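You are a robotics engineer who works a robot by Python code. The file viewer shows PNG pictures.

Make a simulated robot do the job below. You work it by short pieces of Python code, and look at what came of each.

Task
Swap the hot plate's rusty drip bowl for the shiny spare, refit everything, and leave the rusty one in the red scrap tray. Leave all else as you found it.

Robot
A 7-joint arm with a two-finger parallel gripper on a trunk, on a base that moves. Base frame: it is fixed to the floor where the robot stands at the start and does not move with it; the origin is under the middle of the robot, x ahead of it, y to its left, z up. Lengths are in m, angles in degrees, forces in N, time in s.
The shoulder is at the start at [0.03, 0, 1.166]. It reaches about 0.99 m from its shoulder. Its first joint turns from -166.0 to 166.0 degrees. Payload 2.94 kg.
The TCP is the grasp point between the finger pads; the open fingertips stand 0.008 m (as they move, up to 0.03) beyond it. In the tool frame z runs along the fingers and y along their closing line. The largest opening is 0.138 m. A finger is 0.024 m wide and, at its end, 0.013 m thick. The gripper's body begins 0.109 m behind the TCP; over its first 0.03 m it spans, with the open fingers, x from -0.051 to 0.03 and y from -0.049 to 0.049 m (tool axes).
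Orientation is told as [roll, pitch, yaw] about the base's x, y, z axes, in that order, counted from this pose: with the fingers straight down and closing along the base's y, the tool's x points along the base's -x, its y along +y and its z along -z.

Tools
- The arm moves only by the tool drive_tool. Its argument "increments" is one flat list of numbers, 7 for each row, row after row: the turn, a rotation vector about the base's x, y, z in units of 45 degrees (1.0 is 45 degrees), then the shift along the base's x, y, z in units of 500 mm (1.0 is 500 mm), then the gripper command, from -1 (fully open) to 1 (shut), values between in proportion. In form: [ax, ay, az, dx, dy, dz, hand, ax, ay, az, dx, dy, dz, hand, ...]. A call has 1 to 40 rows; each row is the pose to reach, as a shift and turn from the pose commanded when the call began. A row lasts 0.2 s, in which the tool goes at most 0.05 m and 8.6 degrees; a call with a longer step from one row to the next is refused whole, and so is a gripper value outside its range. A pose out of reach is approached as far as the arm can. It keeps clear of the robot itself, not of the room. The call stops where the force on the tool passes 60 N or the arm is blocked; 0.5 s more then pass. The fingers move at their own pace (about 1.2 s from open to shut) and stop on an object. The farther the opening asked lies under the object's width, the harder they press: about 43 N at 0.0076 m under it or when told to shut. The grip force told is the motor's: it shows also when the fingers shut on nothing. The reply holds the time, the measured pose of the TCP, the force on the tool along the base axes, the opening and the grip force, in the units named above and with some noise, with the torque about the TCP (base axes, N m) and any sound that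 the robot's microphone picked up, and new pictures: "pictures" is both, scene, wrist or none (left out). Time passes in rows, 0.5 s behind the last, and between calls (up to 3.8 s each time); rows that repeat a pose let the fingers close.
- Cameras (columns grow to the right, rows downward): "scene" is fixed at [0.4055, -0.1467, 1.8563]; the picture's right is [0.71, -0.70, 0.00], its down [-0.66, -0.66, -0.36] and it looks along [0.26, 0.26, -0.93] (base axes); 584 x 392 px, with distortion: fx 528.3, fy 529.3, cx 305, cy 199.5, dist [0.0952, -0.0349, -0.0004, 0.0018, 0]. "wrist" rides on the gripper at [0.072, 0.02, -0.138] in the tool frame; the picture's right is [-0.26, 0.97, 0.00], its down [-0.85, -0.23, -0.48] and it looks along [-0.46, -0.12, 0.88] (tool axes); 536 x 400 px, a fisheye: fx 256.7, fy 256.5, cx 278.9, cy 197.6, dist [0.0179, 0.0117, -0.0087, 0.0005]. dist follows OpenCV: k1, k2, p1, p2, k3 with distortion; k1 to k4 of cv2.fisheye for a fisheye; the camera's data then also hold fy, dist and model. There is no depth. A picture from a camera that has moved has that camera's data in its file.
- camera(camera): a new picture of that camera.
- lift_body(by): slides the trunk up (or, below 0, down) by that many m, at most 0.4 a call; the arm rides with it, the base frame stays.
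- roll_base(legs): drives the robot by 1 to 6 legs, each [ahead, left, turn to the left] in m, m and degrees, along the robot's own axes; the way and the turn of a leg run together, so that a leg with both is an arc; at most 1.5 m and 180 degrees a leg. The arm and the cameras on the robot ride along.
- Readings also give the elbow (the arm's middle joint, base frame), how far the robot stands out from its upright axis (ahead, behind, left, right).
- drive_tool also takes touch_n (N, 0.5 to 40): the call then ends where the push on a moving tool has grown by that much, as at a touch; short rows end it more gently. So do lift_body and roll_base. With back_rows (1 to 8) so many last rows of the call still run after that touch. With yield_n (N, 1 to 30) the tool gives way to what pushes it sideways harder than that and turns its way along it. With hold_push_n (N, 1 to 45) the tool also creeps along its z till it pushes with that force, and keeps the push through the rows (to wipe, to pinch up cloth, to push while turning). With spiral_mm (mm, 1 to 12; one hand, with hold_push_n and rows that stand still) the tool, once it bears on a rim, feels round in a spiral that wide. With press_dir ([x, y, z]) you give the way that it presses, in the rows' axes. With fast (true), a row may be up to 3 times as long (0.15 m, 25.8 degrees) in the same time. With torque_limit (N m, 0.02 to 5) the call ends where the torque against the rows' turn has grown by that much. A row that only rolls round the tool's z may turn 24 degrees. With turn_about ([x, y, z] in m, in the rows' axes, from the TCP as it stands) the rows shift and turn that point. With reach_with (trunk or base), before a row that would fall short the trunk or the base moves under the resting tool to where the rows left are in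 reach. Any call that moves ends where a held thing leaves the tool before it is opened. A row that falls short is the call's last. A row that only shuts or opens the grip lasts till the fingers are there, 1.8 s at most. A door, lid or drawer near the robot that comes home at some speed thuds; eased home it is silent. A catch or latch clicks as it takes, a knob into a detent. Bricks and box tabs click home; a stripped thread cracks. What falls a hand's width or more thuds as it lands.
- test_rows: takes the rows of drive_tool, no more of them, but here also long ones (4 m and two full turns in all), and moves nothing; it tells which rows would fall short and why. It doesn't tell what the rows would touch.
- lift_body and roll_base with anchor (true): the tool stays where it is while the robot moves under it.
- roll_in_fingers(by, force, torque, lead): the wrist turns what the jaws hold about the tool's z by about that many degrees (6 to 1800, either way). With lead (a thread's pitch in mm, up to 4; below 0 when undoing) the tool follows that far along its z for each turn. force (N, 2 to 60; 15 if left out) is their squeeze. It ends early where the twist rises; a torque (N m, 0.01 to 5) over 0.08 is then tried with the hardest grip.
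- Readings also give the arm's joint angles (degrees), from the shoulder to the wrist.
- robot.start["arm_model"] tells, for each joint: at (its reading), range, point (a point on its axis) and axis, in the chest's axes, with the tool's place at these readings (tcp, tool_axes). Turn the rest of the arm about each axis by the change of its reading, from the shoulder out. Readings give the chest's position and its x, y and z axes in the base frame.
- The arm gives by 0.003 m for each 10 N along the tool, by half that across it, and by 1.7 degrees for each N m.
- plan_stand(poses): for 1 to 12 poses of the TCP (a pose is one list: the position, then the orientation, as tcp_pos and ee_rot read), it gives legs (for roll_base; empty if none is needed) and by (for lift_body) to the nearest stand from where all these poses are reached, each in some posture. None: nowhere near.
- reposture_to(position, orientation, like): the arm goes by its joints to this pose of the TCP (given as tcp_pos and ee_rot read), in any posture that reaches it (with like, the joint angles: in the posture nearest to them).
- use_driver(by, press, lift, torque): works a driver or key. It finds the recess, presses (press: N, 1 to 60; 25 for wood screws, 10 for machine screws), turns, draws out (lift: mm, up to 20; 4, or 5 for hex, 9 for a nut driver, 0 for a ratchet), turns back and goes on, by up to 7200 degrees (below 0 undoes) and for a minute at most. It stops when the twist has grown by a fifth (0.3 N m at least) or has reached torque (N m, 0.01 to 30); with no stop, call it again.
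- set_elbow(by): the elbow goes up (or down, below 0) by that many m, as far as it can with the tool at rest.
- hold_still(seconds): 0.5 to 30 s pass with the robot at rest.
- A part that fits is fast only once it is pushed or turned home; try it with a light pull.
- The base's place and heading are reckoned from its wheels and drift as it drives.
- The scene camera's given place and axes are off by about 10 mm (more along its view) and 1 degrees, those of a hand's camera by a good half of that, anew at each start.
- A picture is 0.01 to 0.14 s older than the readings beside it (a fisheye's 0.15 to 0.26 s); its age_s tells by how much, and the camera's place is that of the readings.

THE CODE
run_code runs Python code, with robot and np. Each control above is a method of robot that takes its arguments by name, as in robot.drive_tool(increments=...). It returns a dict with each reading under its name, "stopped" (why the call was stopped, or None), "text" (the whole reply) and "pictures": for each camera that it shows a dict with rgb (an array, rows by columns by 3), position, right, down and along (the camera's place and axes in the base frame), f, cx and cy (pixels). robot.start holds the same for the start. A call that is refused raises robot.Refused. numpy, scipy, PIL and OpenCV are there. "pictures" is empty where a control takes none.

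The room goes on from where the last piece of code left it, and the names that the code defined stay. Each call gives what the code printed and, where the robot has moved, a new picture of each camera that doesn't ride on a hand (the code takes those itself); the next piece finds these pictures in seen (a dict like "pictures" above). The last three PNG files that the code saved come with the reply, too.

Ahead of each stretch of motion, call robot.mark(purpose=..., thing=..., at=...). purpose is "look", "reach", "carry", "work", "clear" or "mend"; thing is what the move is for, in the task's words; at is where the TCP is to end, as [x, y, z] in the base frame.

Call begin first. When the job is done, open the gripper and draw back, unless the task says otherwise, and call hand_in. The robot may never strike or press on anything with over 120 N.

Request:
begin()

```text
The code runs in /workdir/runs/start0.
time_s: 0.0
tcp_pos: [0.2849, -0.2102, 1.0893]
ee_rot: [0.0, 0.0, -0.1]
wrist_force: [-1.4, 0.2, -1.0]
wrist_torque: [0.01, 0.01, 0.0]
width: 0.138
grasp_force: 0.0
joint angles: [37.5, -2.3, -2.0, 125.9, -0.1, 56.4, -39.4]
elbow: [0.0444, -0.0125, 1.5281]
trunk travel left (down, up): [-0.386, 0.067]
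robot x, y, heading: [0.0001, -0.001, -0.0]
stands out: [0.337, 0.283, 0.283, 0.303]
chest position: [-0.0006, -0.0009, 1.166]
chest axes: [[1.0, 0.0, 0.0], [0.0, 1.0, 0.0], [0.0, 0.0, 1.0]]
at 0 s; pictures: scene
```

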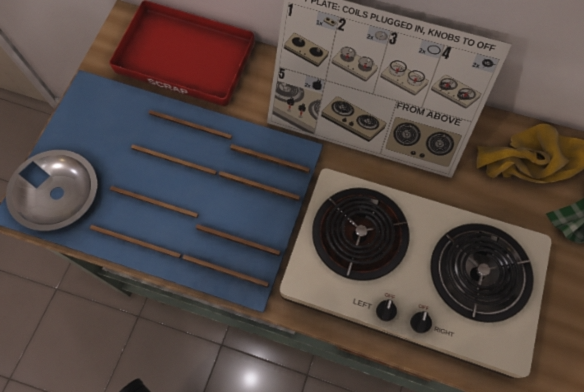

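```python
import cv2, json
from PIL import Image
print(robot.start.keys())
for k,v in robot.start.items():
    if k not in('pictures',): print(k, v)
for k,v in robot.start['pictures'].items():
    print(k,{a:b for a,b in v.items() if a!='rgb'})
s=robot.camera(camera='scene')['pictures']['scene']
w=robot.camera(camera='wrist')['pictures']['wrist']
print({a:b for a,b in w.items() if a!='rgb'})
def save(img,name,sc=1,box=None):
    if box: img=img[box[1]:box[3],box[0]:box[2]]
    im=Image.fromarray(np.ascontiguousarray(img)); im=im.resize((int(im.width*sc),int(im.height*sc)),Image.BICUBIC); im.save(name)
save(s['rgb'],'s.png',2.5); save(w['rgb'],'w.png',2)
save(s['rgb'],'m.png',5,(260,0,520,185))
```

```text
dict_keys(['stopped', 'text', 'time_s', 'tcp_pos', 'ee_rot', 'wrist_force', 'wrist_torque', 'width', 'grasp_force', 'joint angles', 'elbow', 'trunk travel left (down, up)', 'robot x, y, heading', 'stands out', 'chest position', 'chest axes', 'pictures', 'arm_model'])
stopped None
text time_s: 0.0
tcp_pos: [0.2849, -0.2102, 1.0893]
ee_rot: [0.0, 0.0, -0.1]
wrist_force: [-1.4, 0.2, -1.0]
wrist_torque: [0.01, 0.01, 0.0]
width: 0.138
grasp_force: 0.0
joint angles: [37.5, -2.3, -2.0, 125.9, -0.1, 56.4, -39.4]
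elbow: [0.0444, -0.0125, 1.5281]
trunk travel left (down, up): [-0.386, 0.067]
robot x, y, heading: [0.0001, -0.001, -0.0]
stands out: [0.337, 0.283, 0.283, 0.303]
chest position: [-0.0006, -0.0009, 1.166]
chest axes: [[1.0, 0.0, 0.0], [0.0, 1.0, 0.0], [0.0, 0.0, 1.0]]
time_s 0.0
tcp_pos [0.2849, -0.2102, 1.0893]
ee_rot [0.0, 0.0, -0.1]
wrist_force [-1.4, 0.2, -1.0]
wrist_torque [0.01, 0.01, 0.0]
width 0.138
grasp_force 0.0
joint angles [37.5, -2.3, -2.0, 125.9, -0.1, 56.4, -39.4]
elbow [0.0444, -0.0125, 1.5281]
trunk travel left (down, up) [-0.386, 0.067]
robot x, y, heading [0.0001, -0.001, -0.0]
stands out [0.337, 0.283, 0.283, 0.303]
chest position [-0.0006, -0.0009, 1.166]
chest axes [[1.0, 0.0, 0.0], [0.0, 1.0, 0.0], [0.0, 0.0, 1.0]]
arm_model {'at': [37.53, -2.28, -1.97, 125.91, -0.11, 56.37, -39.45], 'range': [[-164.0, 164.0], [-84.0, 118.0], [-147.0, 147.0], [2.0, 147.0], [-164.0, 164.0], [-115.0, 115.0], [-172.0, 172.0]], 'point': [[0.03, 0.0, -0.14], [0.03, 0.0, 0.0], [0.0266, 0.0026, 0.1079], [0.045, -0.013, 0.3611], [0.1316, -0.0843, 0.3275], [0.2846, -0.2103, 0.1957], [0.2846, -0.2103, 0.1257]], 'axis': [[0.0, 0.0, -1.0], [0.6092, 0.793, 0.0], [-0.0316, 0.0243, 0.9992], [0.6361, 0.7716, 0.0014], [0.643, -0.5291, -0.5538], [0.6353, 0.7723, -0.0002], [-0.0001, -0.0001, -1.0]], 'slides': [False, False, False, False, False, False, False], 'tcp': [0.2846, -0.2103, -0.0763], 'tool_axes': [[-1.0, -0.0001, 0.0001], [-0.0001, 1.0, -0.0001], [-0.0001, -0.0001, -1.0]]}
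scene {'position': array([ 0.4055, -0.1467,  1.8563]), 'right': array([ 0.7105, -0.7037,  0.    ]), 'down': array([-0.6552, -0.6615, -0.3648]), 'along': array([ 0.2567,  0.2592, -0.9311]), 'f': 528.3, 'cx': 305.0, 'cy': 199.5, 'fy': 529.3, 'dist': array([ 0.0952, -0.0349, -0.0004,  0.0018,  0.    ]), 'model': 'radial', 'age_s': 0.09}
wrist {'position': array([ 0.2137, -0.1911,  1.2281]), 'right': array([ 0.2602,  0.9656, -0.0012]), 'down': array([ 0.8493, -0.2283,  0.4759]), 'along': array([ 0.4593, -0.125 , -0.8794]), 'f': 256.7, 'cx': 278.9, 'cy': 197.6, 'fy': 256.5, 'dist': array([ 0.0179,  0.0117, -0.0087,  0.0005]), 'model': 'fisheye', 'age_s': 0.233}
{'position': array([ 0.2137, -0.1911,  1.2281]), 'right': array([ 0.2602,  0.9656, -0.0012]), 'down': array([ 0.8493, -0.2283,  0.4759]), 'along': array([ 0.4593, -0.125 , -0.8794]), 'f': 256.7, 'cx': 278.9, 'cy': 197.6, 'fy': 256.5, 'dist': array([ 0.0179,  0.0117, -0.0087,  0.0005]), 'model': 'fisheye', 'age_s': 0.233}
at 0 s; pictures: s.png, w.png, m.png
```

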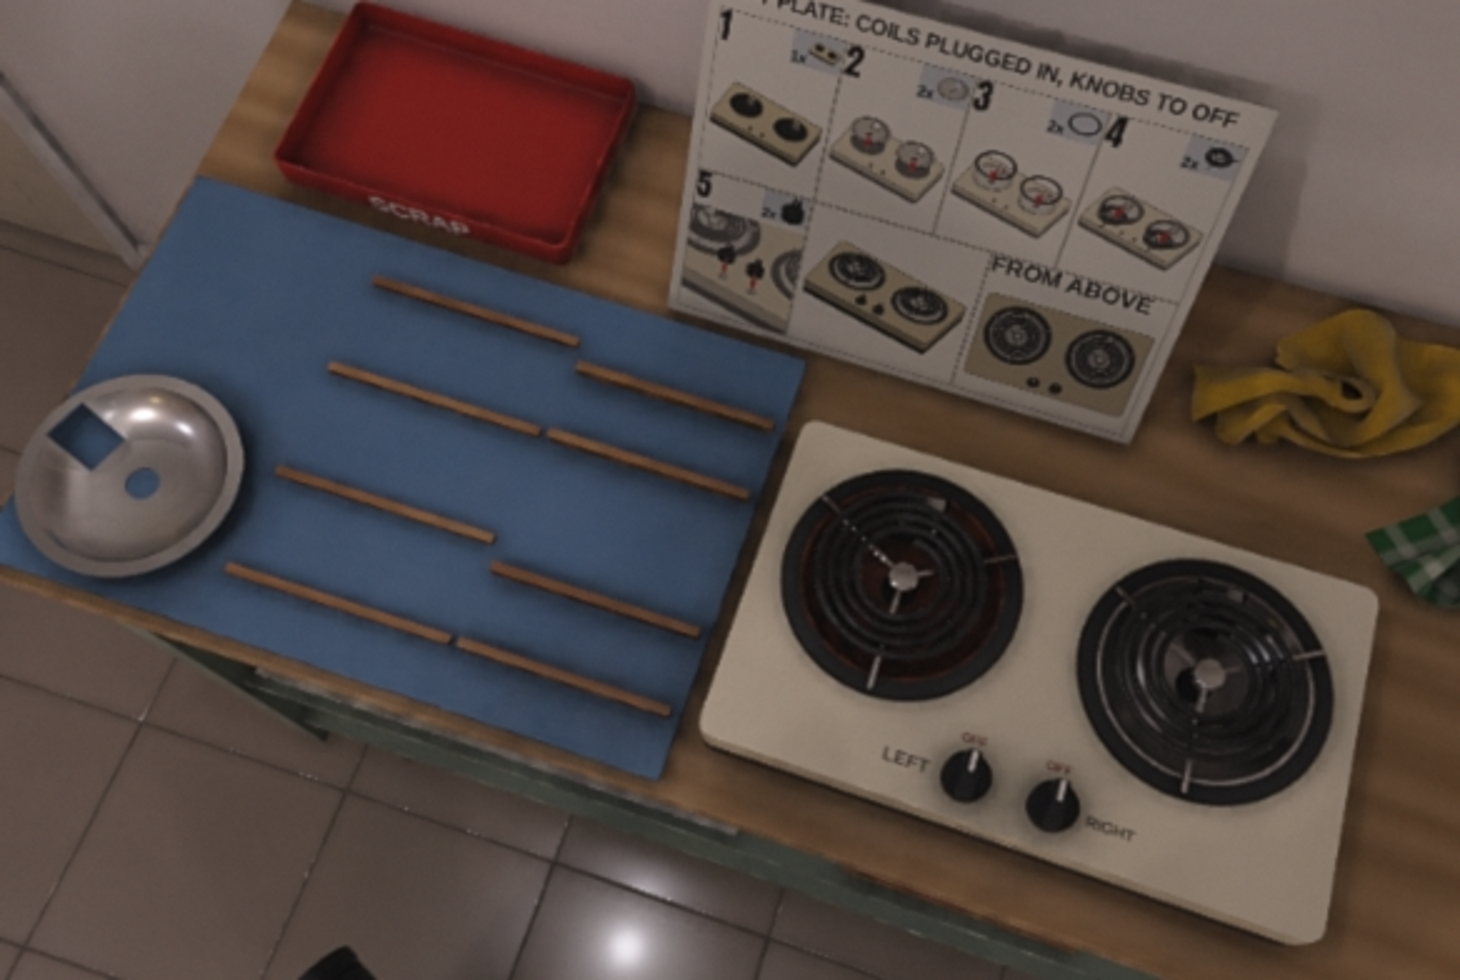

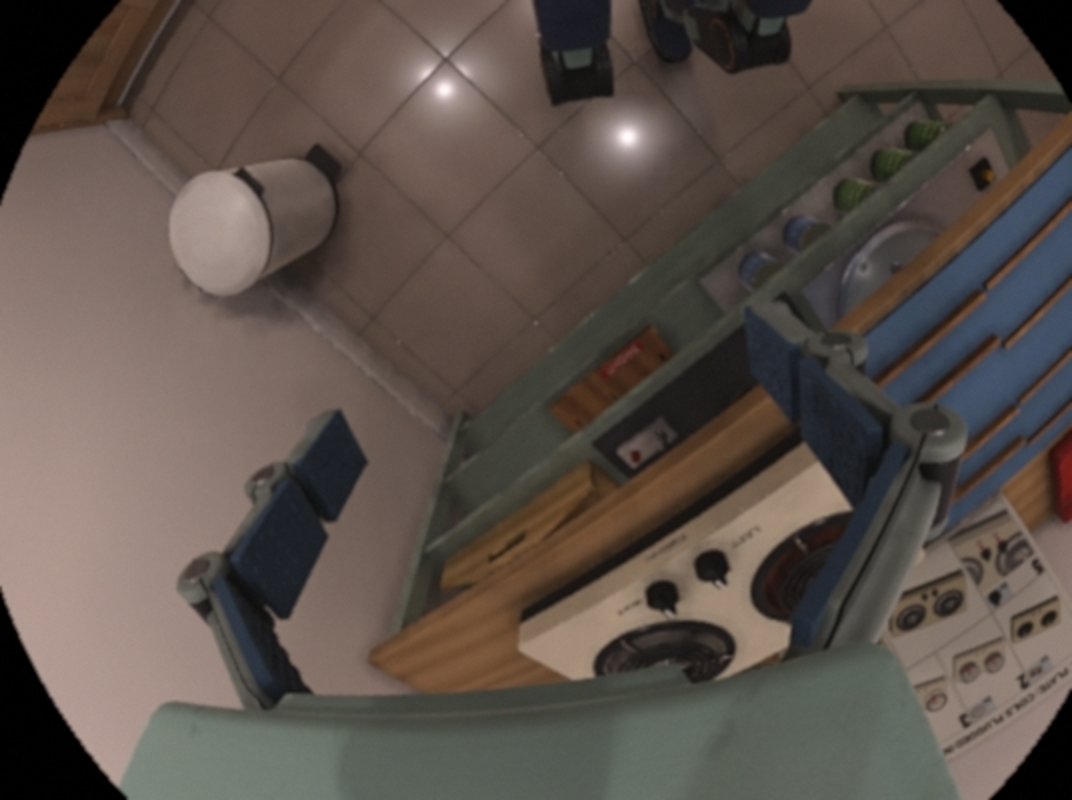

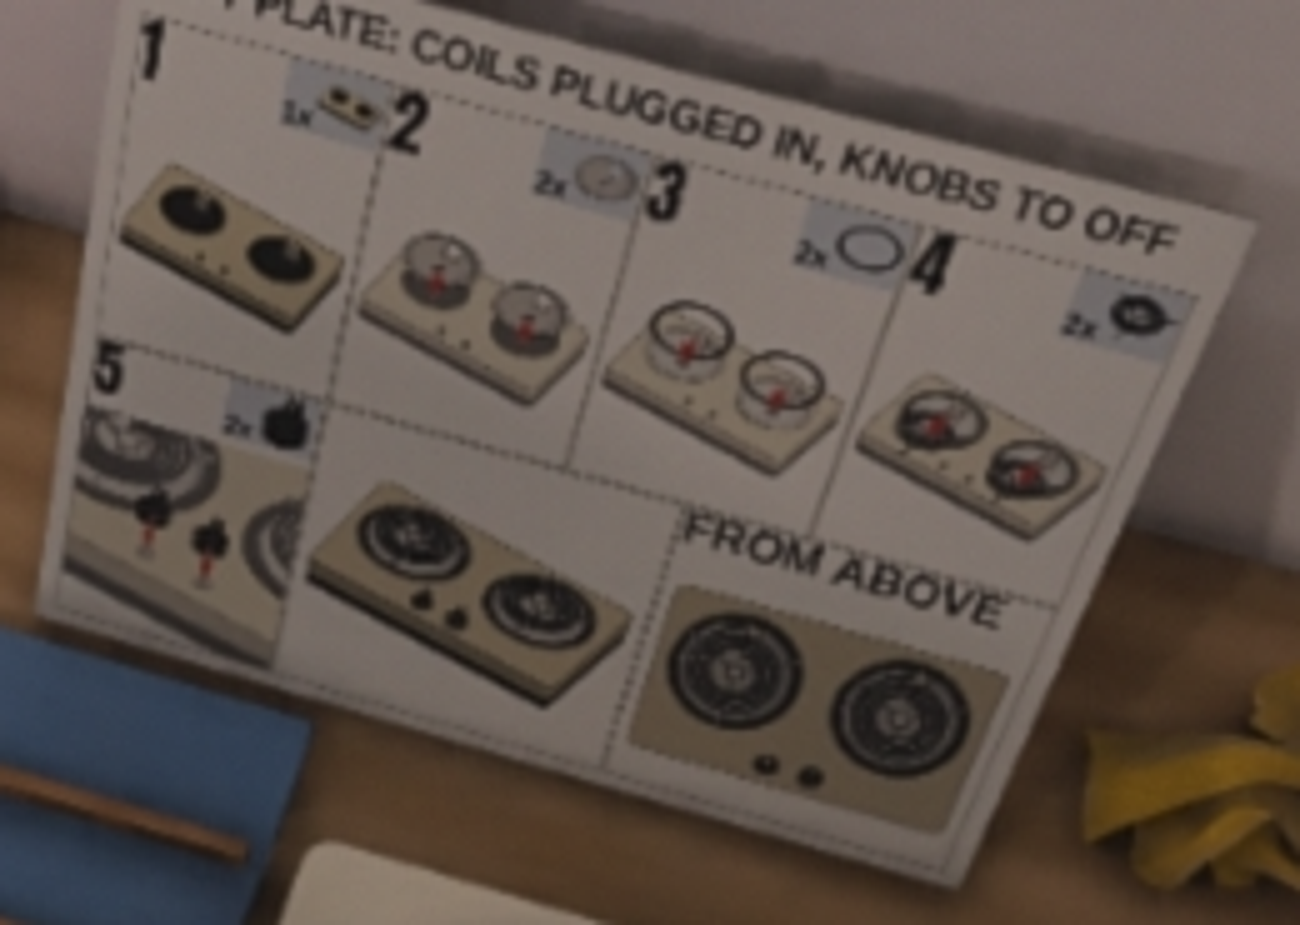

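```python
def avg(cam,n=8):
    ps=[robot.camera(camera=cam)['pictures'][cam] for _ in range(n)]
    p=dict(ps[-1]); p['f32']=np.mean([q['rgb'].astype(np.float32) for q in ps],0); p['rgb']=np.clip(p['f32'],0,255).astype(np.uint8); return p
def gam(img,g=0.6,k=1.0):
    return (np.clip((img.astype(np.float32)/255*k),0,1)**g*255).astype(np.uint8)
S0=avg('scene',12); W0=avg('wrist',8)
save(gam(S0['f32']),'a.png',8,(300,175,425,295))
save(gam(S0['f32']),'b.png',8,(420,210,545,330))
save(gam(S0['f32'],0.8),'c.png',8,(0,135,115,245))
print(robot.hold_still.__doc__)
```

```text
None
at 0 s; pictures: a.png, b.png, c.png
```

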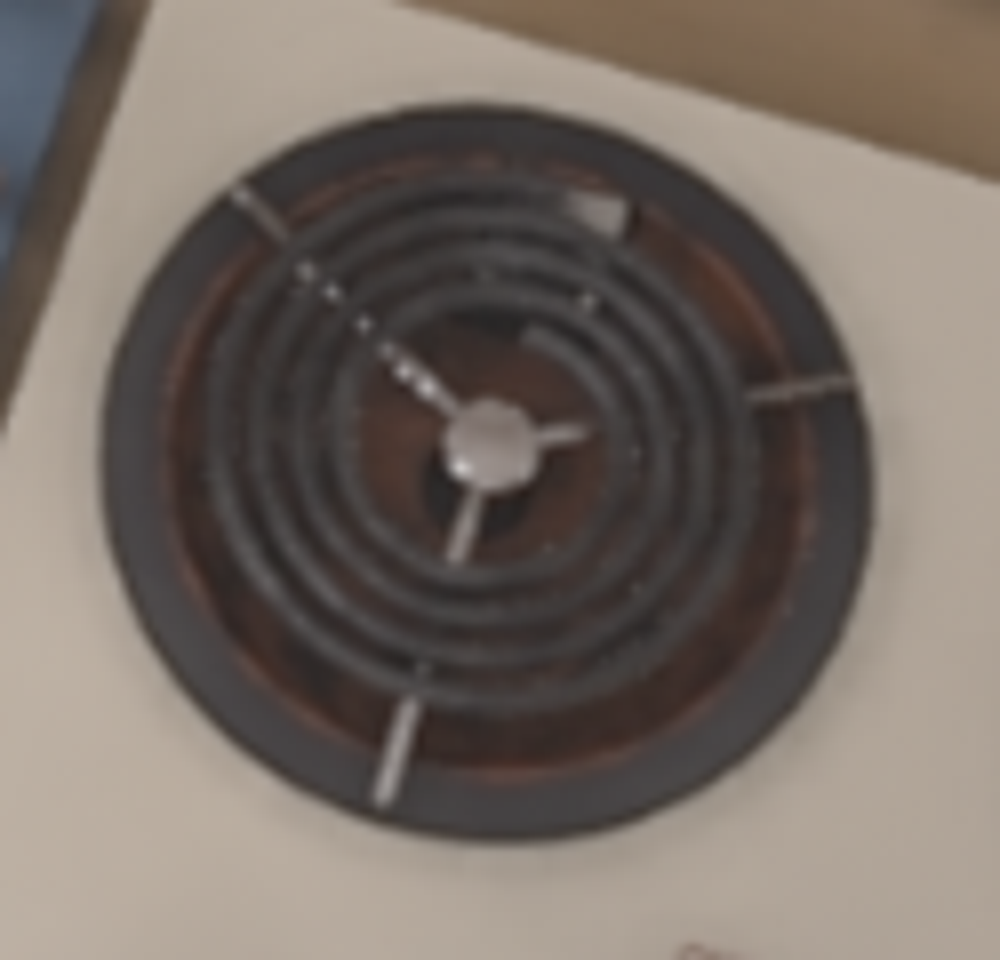

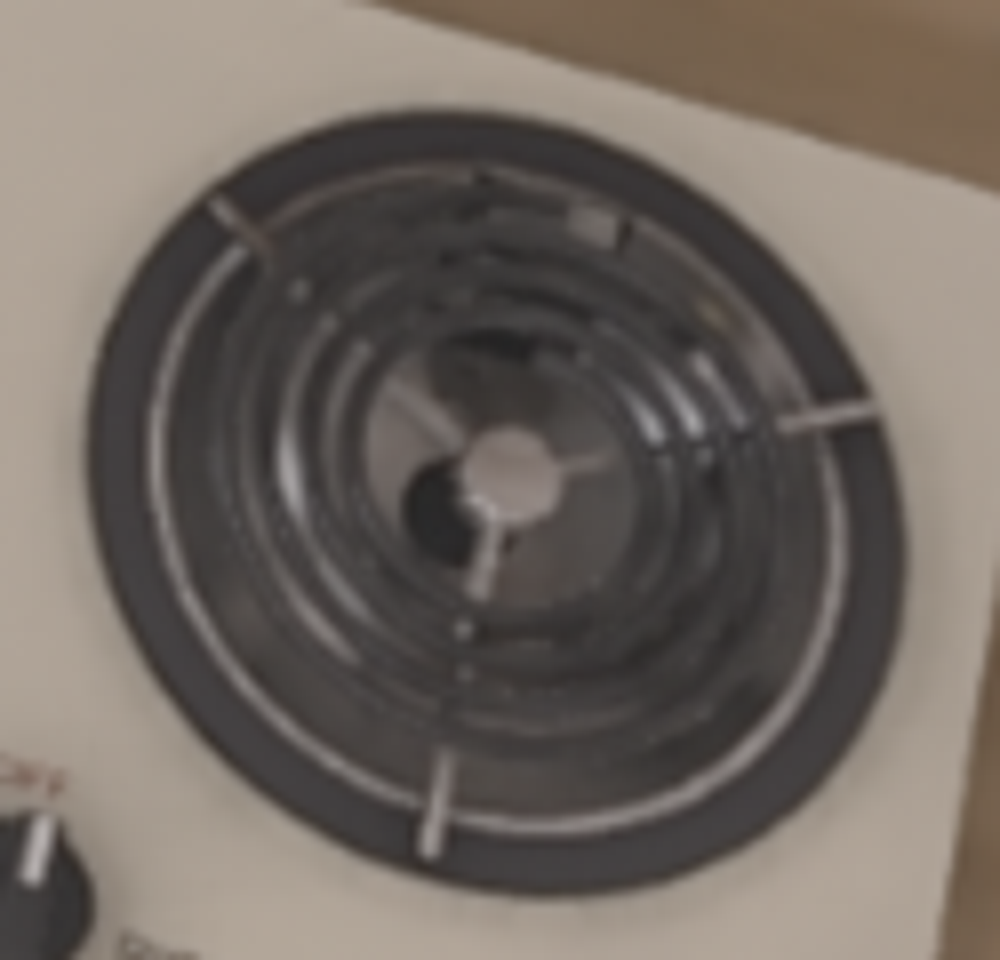

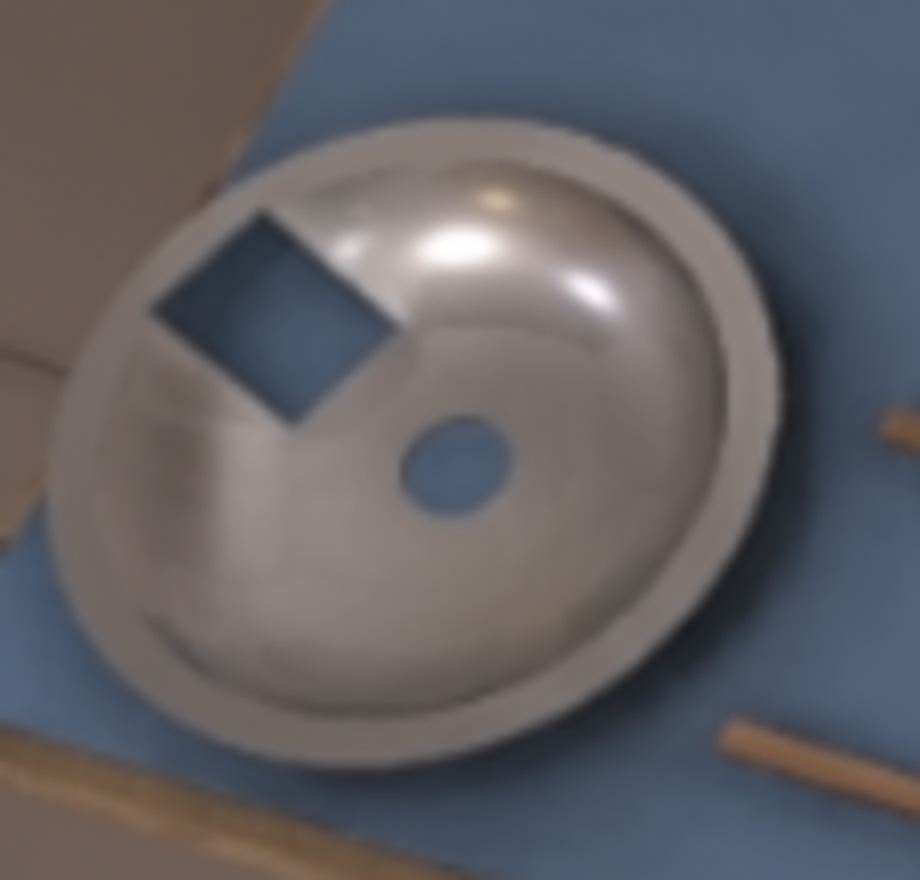

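```python
from scipy.spatial.transform import Rotation as Rot
def KD(p):
    K=np.array([[p['f'],0,p['cx']],[0,p['fy'],p['cy']],[0,0,1.]]); return K,np.array(p['dist'],float)
def Rm(p):
    R=np.array([p['right'],p['down'],p['along']],float); U,_,Vt=np.linalg.svd(R); return U@Vt
def ray(p,uv):
    K,D=KD(p); uv=np.array(uv,float).reshape(-1,1,2)
    n=(cv2.fisheye.undistortPoints(uv,K,D) if p['model']=='fisheye' else cv2.undistortPoints(uv,K,D)).reshape(-1,2)
    d=np.c_[n,np.ones(len(n))]@Rm(p); return d/np.linalg.norm(d,axis=1,keepdims=True)
def proj(p,X):
    K,D=KD(p); X=np.array(X,float).reshape(-1,3); c=(X-p['position'])@Rm(p).T
    if p['model']=='fisheye':
        r=np.hypot(c[:,0],c[:,1])+1e-12; th=np.arctan2(r,c[:,2]); td=th*(1+D[0]*th**2+D[1]*th**4+D[2]*th**6+D[3]*th**8)
        return np.c_[K[0,0]*td*c[:,0]/r+K[0,2],K[1,1]*td*c[:,1]/r+K[1,2]]
    x=c[:,0]/c[:,2];y=c[:,1]/c[:,2];r2=x*x+y*y;k=1+D[0]*r2+D[1]*r2**2+D[4]*r2**3
    return np.c_[K[0,0]*(x*k+2*D[2]*x*y+D[3]*(r2+2*x*x))+K[0,2],K[1,1]*(y*k+D[2]*(r2+2*y*y)+2*D[3]*x*y)+K[1,2]]
def onz(p,uv,z):
    d=ray(p,uv); return p['position']+d*((z-p['position'][2])/d[:,2])[:,None]
def tri(obs):
    A=np.zeros((3,3));b=np.zeros(3);L=[]
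    for p,uv in obs:
        d=ray(p,uv)[0];M=np.eye(3)-np.outer(d,d);A+=M;b+=M@p['position'];L.append((M,p['position']))
    X=np.linalg.solve(A,b); return X,[float(np.linalg.norm(M@(X-o))) for M,o in L]
np.set_printoptions(precision=4,suppress=True,linewidth=150)
from PIL import ImageDraw
def crop(img,name,box,sc,g=0.7,step=10,pts=None,lines=None):
    a=gam(img,g)[box[1]:box[3],box[0]:box[2]]
    im=Image.fromarray(np.ascontiguousarray(a)); im=im.resize((int(im.width*sc),int(im.height*sc)),Image.BICUBIC); d=ImageDraw.Draw(im)
    f=lambda u,v:((u-box[0]+.5)*sc,(v-box[1]+.5)*sc)
    for u in range(-(-box[0]//step)*step,box[2],step):
        x=f(u,0)[0]; d.line([x,0,x,8],fill='yellow'); d.text((x+2,8),str(u),fill='yellow')
    for v in range(-(-box[1]//step)*step,box[3],step):
        y=f(0,v)[1]; d.line([0,y,8,y],fill='yellow'); d.text((10,y-5),str(v),fill='yellow')
    if pts is not None:
        for u,v in pts:
            x,y=f(u,v); d.ellipse([x-1.5,y-1.5,x+1.5,y+1.5],fill='lime')
    if lines is not None:
        for L in lines: d.line([f(u,v) for u,v in L],fill='cyan')
    im.save(name)
def cp(box,sc,xy): return np.array(xy,float)/sc-0.5+np.array(box[:2])
crop(W0['f32'],'a.png',(240,200,440,350),6)
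crop(W0['f32'],'b.png',(410,70,536,280),5)
crop(S0['f32'],'c.png',(260,150,570,392),4)
```

```text
at 0 s; pictures: a.png, b.png, c.png
```

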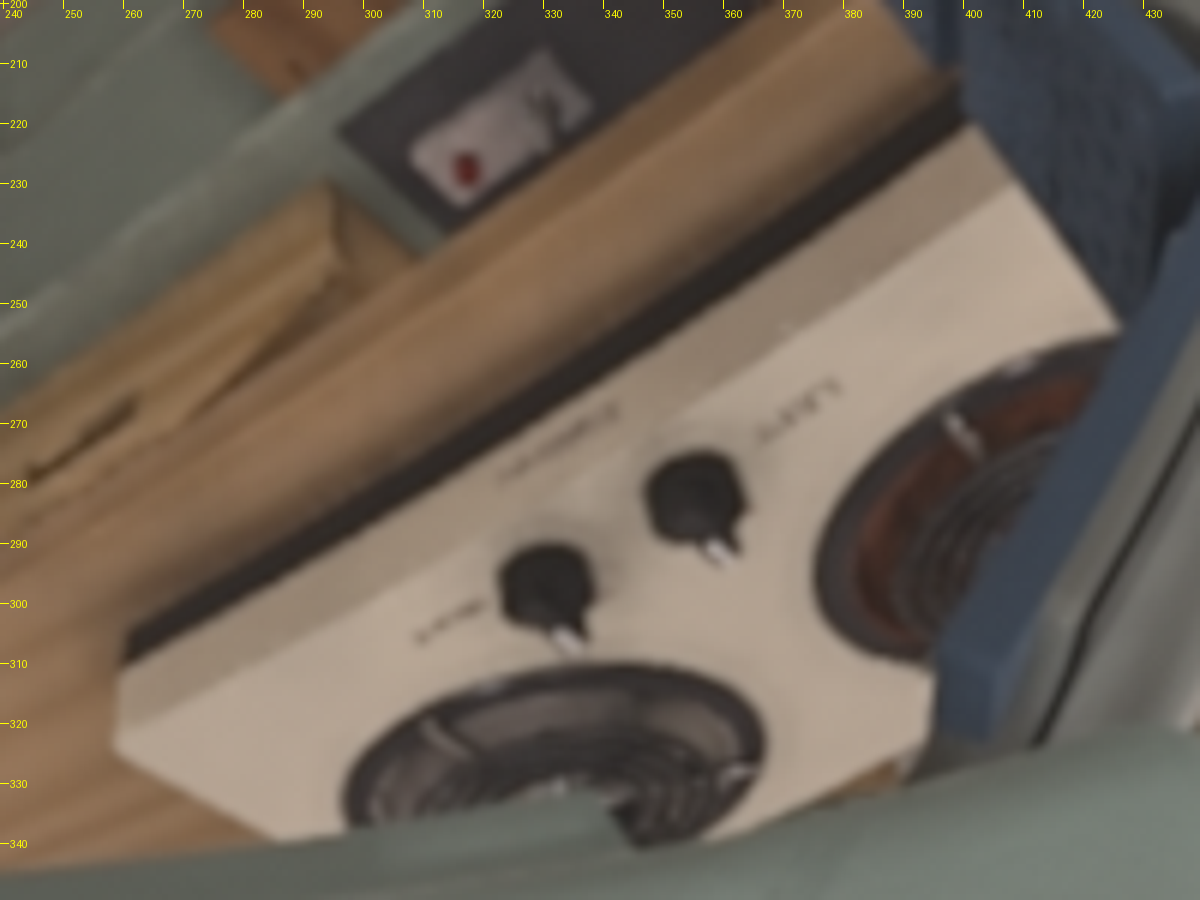

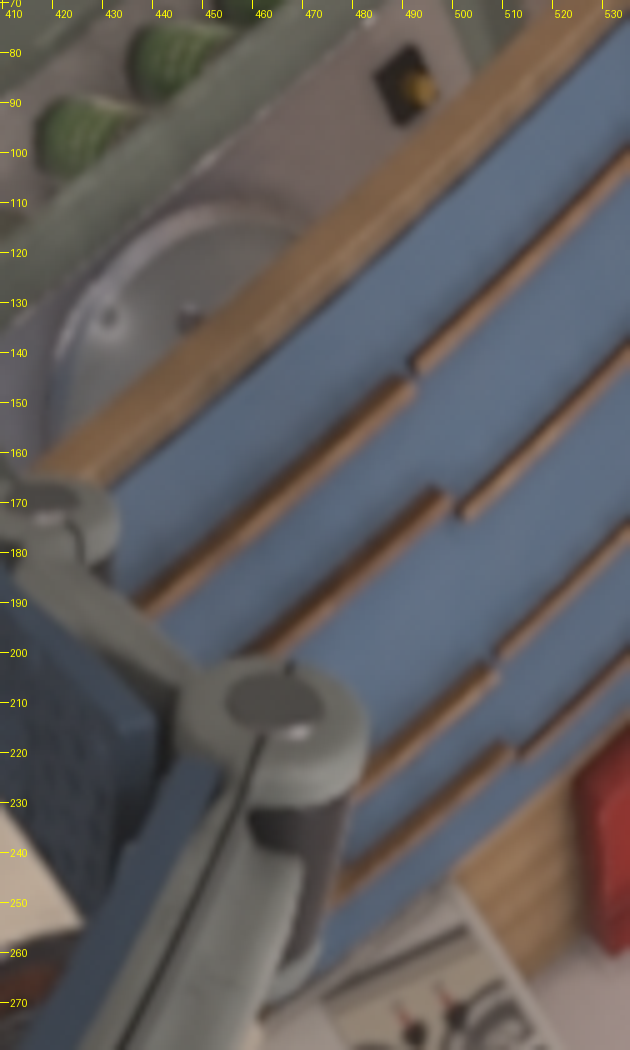

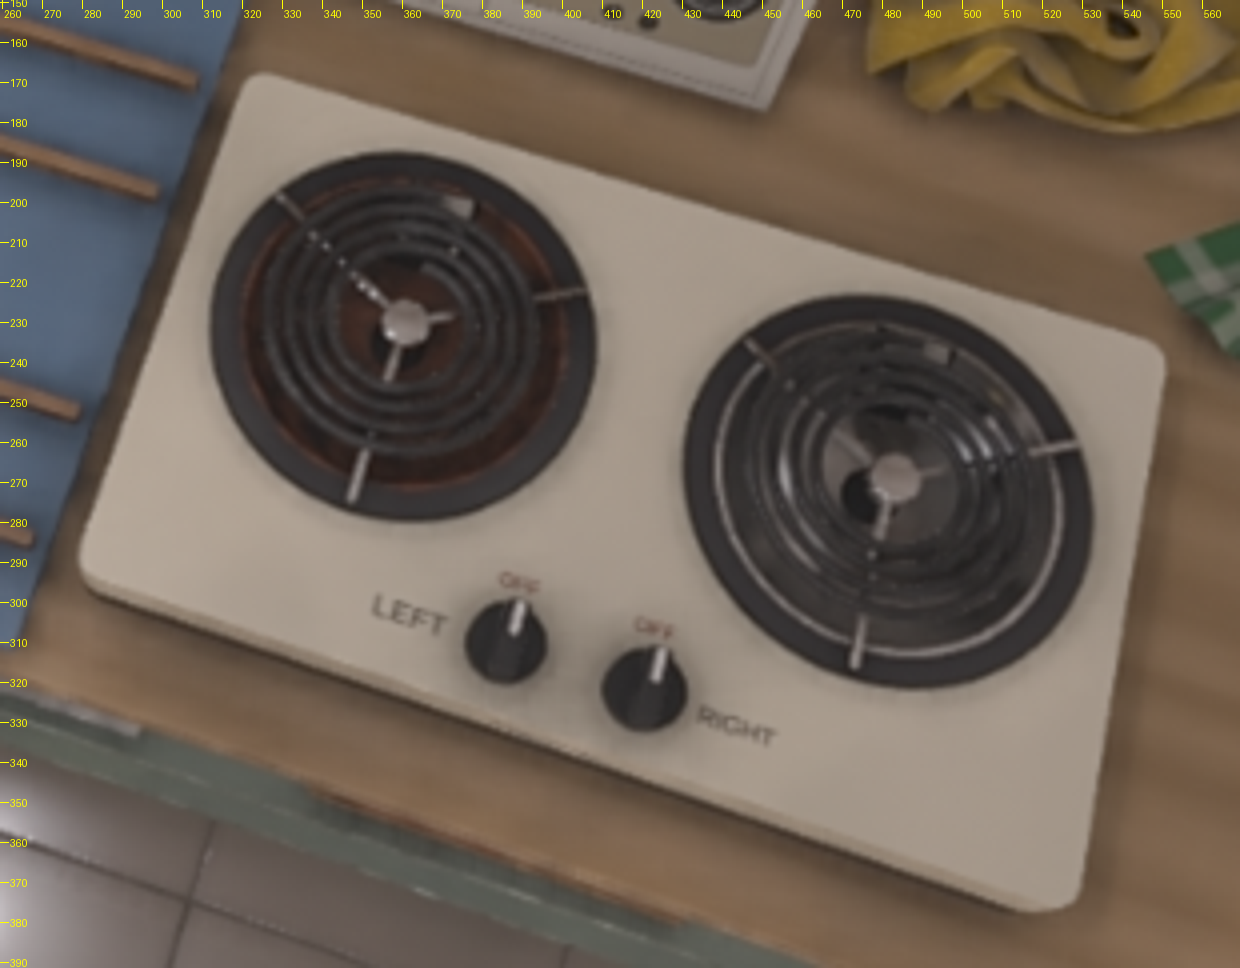

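```python
ba=(240,200);bb=(410,70);bc=(260,150)
pairs={'knobL':(cp(ba,6,(718,550)),cp(bc,4,(518,617))),
'knobR':(cp(ba,6,(567,640)),cp(bc,4,(659,664))),
'LEFT':(cp(ba,6,(798,412)),cp(bc,4,(409,616))),
'RIGHT':(cp(ba,6,(450,622)),cp(bc,4,(736,727))),
'armL':(cp(ba,6,(953,417)),cp(bc,4,(352,501))),
'armR':(cp(ba,6,(428,722)),cp(bc,4,(855,666))),
'rail1':(cp(bb,5,(412,377)),(181.2,256.2)),
'rail2':(cp(bb,5,(447,500)),(196.5,226.5)),
'rail2b':(cp(bb,5,(462,517)),(197,215)),
'rail3':(cp(bb,5,(496,665)),(217.2,172.2)),
'rail4':(cp(bb,5,(511,750)),(230.5,146)),
}
for k,(a,b) in pairs.items(): print(k,*tri([(W0,a),(S0,b)]))
def ortho(p,z,c,half,res=0.0005,yaw=0):
    n=int(2*half[0]/res);m=int(2*half[1]/res)
    a=half[0]-(np.arange(n)+.5)*res; b=half[1]-(np.arange(m)+.5)*res
    A,B=np.meshgrid(a,b,indexing='ij');cy,sy=np.cos(np.radians(yaw)),np.sin(np.radians(yaw))
    X=np.stack([c[0]+cy*A-sy*B,c[1]+sy*A+cy*B,np.full_like(A,z)],-1)
    uv=proj(p,X.reshape(-1,3)).reshape(n,m,2).astype(np.float32)
    return cv2.remap(p.get('f32',p['rgb']),uv[...,0],uv[...,1],cv2.INTER_CUBIC)
def orthosave(p,name,z,c,half,res=0.0005,yaw=0,g=0.7,step=0.05,circ=()):
    im=Image.fromarray(gam(ortho(p,z,c,half,res,yaw),g)); d=ImageDraw.Draw(im)
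    o=c if yaw==0 else (0,0)
    for k in range(-200,200):
        v=k*step; r=(half[0]-(v-o[0]))/res
        if 0<r<im.height: d.line([0,r,10,r],fill='yellow'); d.text((12,r-5),'%.3f'%v,fill='yellow')
        r=(half[1]-(v-o[1]))/res
        if 0<r<im.width: d.line([r,0,r,10],fill='yellow'); d.text((r-12,12),'%.3f'%v,fill='yellow')
    for r in circ:
        x,y=im.width/2,im.height/2; q=r/res; d.ellipse([x-q,y-q,x+q,y+q],outline='cyan')
    im.save(name)
orthosave(S0,'a.png',0.88,(0.6,0.15),(0.5,0.7),0.001)
```

```text
knobL [ 0.6369 -0.1333  0.8951] [0.0044773699886135635, 0.004477369988613572]
knobR [ 0.6648 -0.1901  0.898 ] [0.0038888040070220163, 0.003888804007022015]
LEFT [ 0.608  -0.0969  0.8677] [0.004225978129568163, 0.004225978129568174]
RIGHT [ 0.6749 -0.232   0.8719] [0.0027953520165523433, 0.0027953520165523234]
armL [ 0.628  -0.0412  0.871 ] [0.003876242546062804, 0.003876242546062789]
armR [ 0.7331 -0.2514  0.875 ] [0.002449540186304396, 0.00244954018630433]
rail1 [0.432  0.2369 0.7937] [0.004335487982732861, 0.004335487982732848]
rail2 [0.4948 0.2612 0.8014] [0.0038036094097134267, 0.003803609409713399]
rail2b [0.5129 0.2838 0.792 ] [0.003646316413481244, 0.0036463164134813483]
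rail3 [0.6079 0.3274 0.7963] [0.0028775948182481136, 0.0028775948182480173]
rail4 [0.6697 0.3535 0.8004] [0.0018541730750517363, 0.0018541730750516652]
at 0 s; pictures: a.png
```

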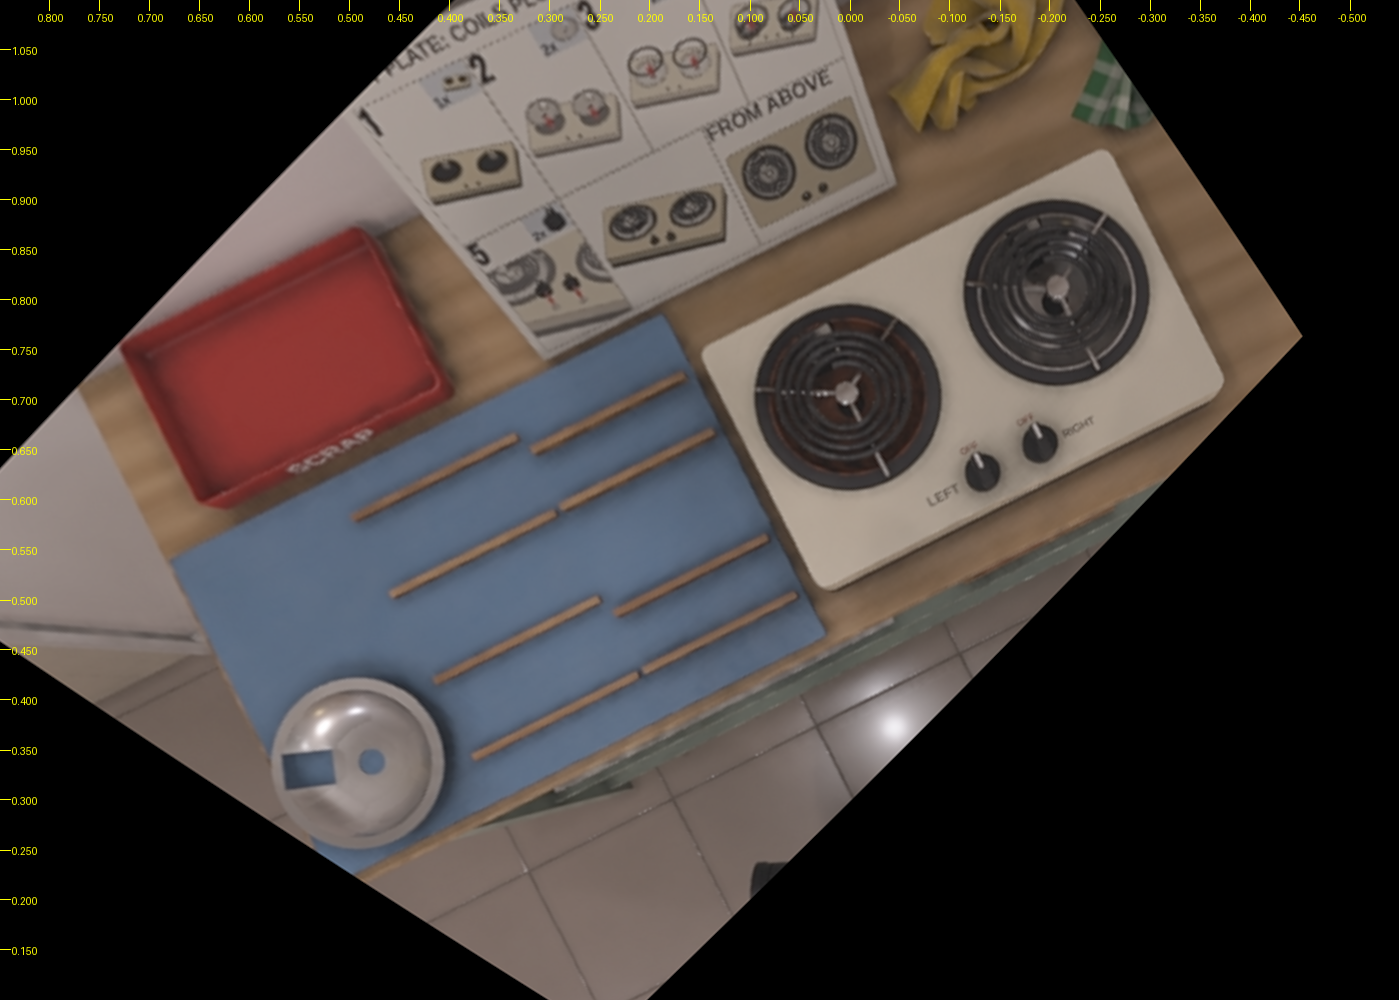

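```python
src=np.float32([[286,3],[505,51],[450,172],[272,122]]);dst=np.float32([[0,0],[1500,0],[1500,1000],[0,1000]])
H=cv2.getPerspectiveTransform(src,dst)
sh=S0['f32']+1.2*(S0['f32']-cv2.GaussianBlur(S0['f32'],(0,0),1.2))
m=cv2.warpPerspective(sh,H,(1500,1000),flags=cv2.INTER_LANCZOS4)
save(gam(m,0.8,1.5),'a.png')
for pose in ([0.707,0.003,0.88,0,0,26],[0.33,0.53,0.82,0,0,90],[0.75,0.62,0.85,0,0,26],[0.5,0.17,0.83,0,0,26]):
    print(robot.plan_stand(poses=[pose])['text'])
crop(W0['f32'],'b.png',(60,130,536,400),3,step=20)
```

```text
legs: [[0.15, 0.0, 0.0]]
by: 0.0
legs: [[0.0, 0.075, 0.0]]
by: 0.0
legs: [[0.225, 0.9, 0.0]]
by: 0.0
legs: []
by: 0.0
at 0 s; pictures: scene, a.png, b.png
```

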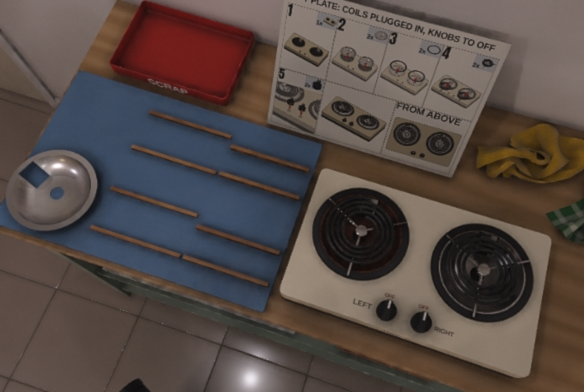

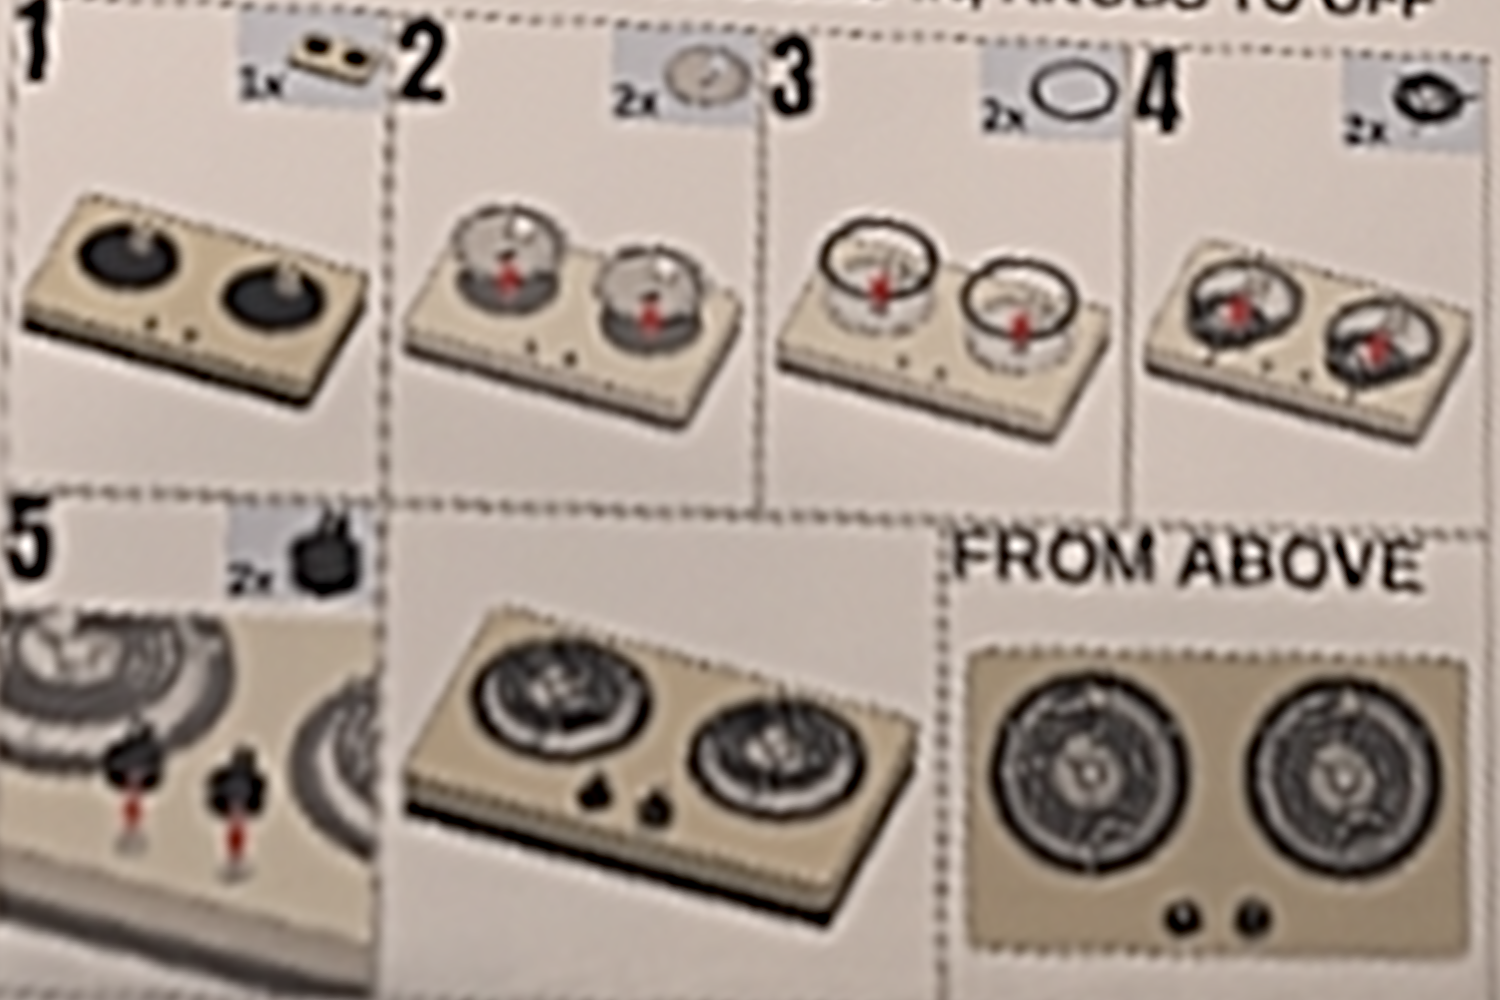

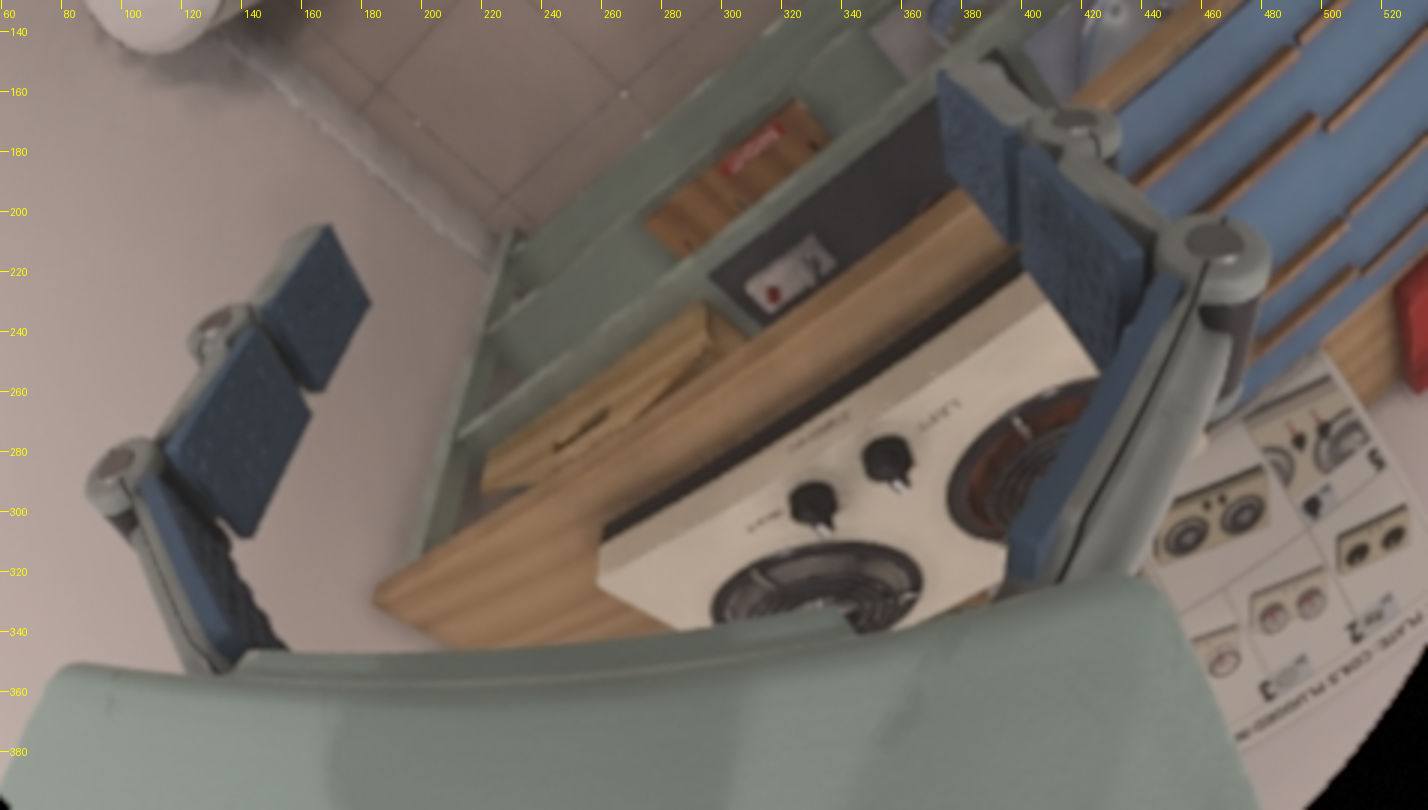

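```python
print('wheel',onz(S0,[(138,380)],0.08),onz(W0,[(288,48),(375,33),(338,28)],0.06))
print('bench feet',onz(S0,[(130,295)],0),onz(W0,[(420,48),(228,208)],0))
e=onz(S0,[(283,297.5),(505,374)],0.87);print(e, np.degrees(np.arctan2(*(e[1]-e[0])[[1,0]]))+90)
e=onz(S0,[(330,168),(545,234)],0.87);print(e, np.degrees(np.arctan2(*(e[1]-e[0])[[1,0]]))+90)
YAW=26.8
def uv(X,yaw=None):
    a=np.radians(YAW if yaw is None else yaw);X=np.atleast_2d(X);return np.c_[X[:,0]*np.cos(a)+X[:,1]*np.sin(a),-X[:,0]*np.sin(a)+X[:,1]*np.cos(a),X[:,2]]
def xy(u,v,z):
    a=np.radians(YAW);return np.array([u*np.cos(a)-v*np.sin(a),u*np.sin(a)+v*np.cos(a),z])
print(uv(onz(S0,[(130,295)],0)),uv(onz(W0,[(420,48),(228,208)],0)))
orthosave(S0,'a.png',0.795,xy(0.7,0,0),(0.45,0.7),0.001,yaw=YAW)
crop(W0['f32'],'b.png',(200,0,536,220),4,step=20)
```

```text
wheel [[0.095  0.2855 0.08  ]] [[ 0.1293 -0.1295  0.06  ]
 [ 0.1347  0.2685  0.06  ]
 [ 0.0872  0.1051  0.06  ]]
bench feet [[0.2319 0.5461 0.    ]] [[ 0.2288  0.5197  0.    ]
 [ 0.845  -0.6601  0.    ]]
[[ 0.5104  0.0176  0.87  ]
 [ 0.6953 -0.3485  0.87  ]] 26.789330611002285
[[ 0.7626  0.141   0.87  ]
 [ 0.9544 -0.2464  0.87  ]] 26.333417999156815
[[0.4533 0.3829 0.    ]] [[ 0.4385  0.3607  0.    ]
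 [ 0.4566 -0.9701  0.    ]]
at 0 s; pictures: a.png, b.png
```

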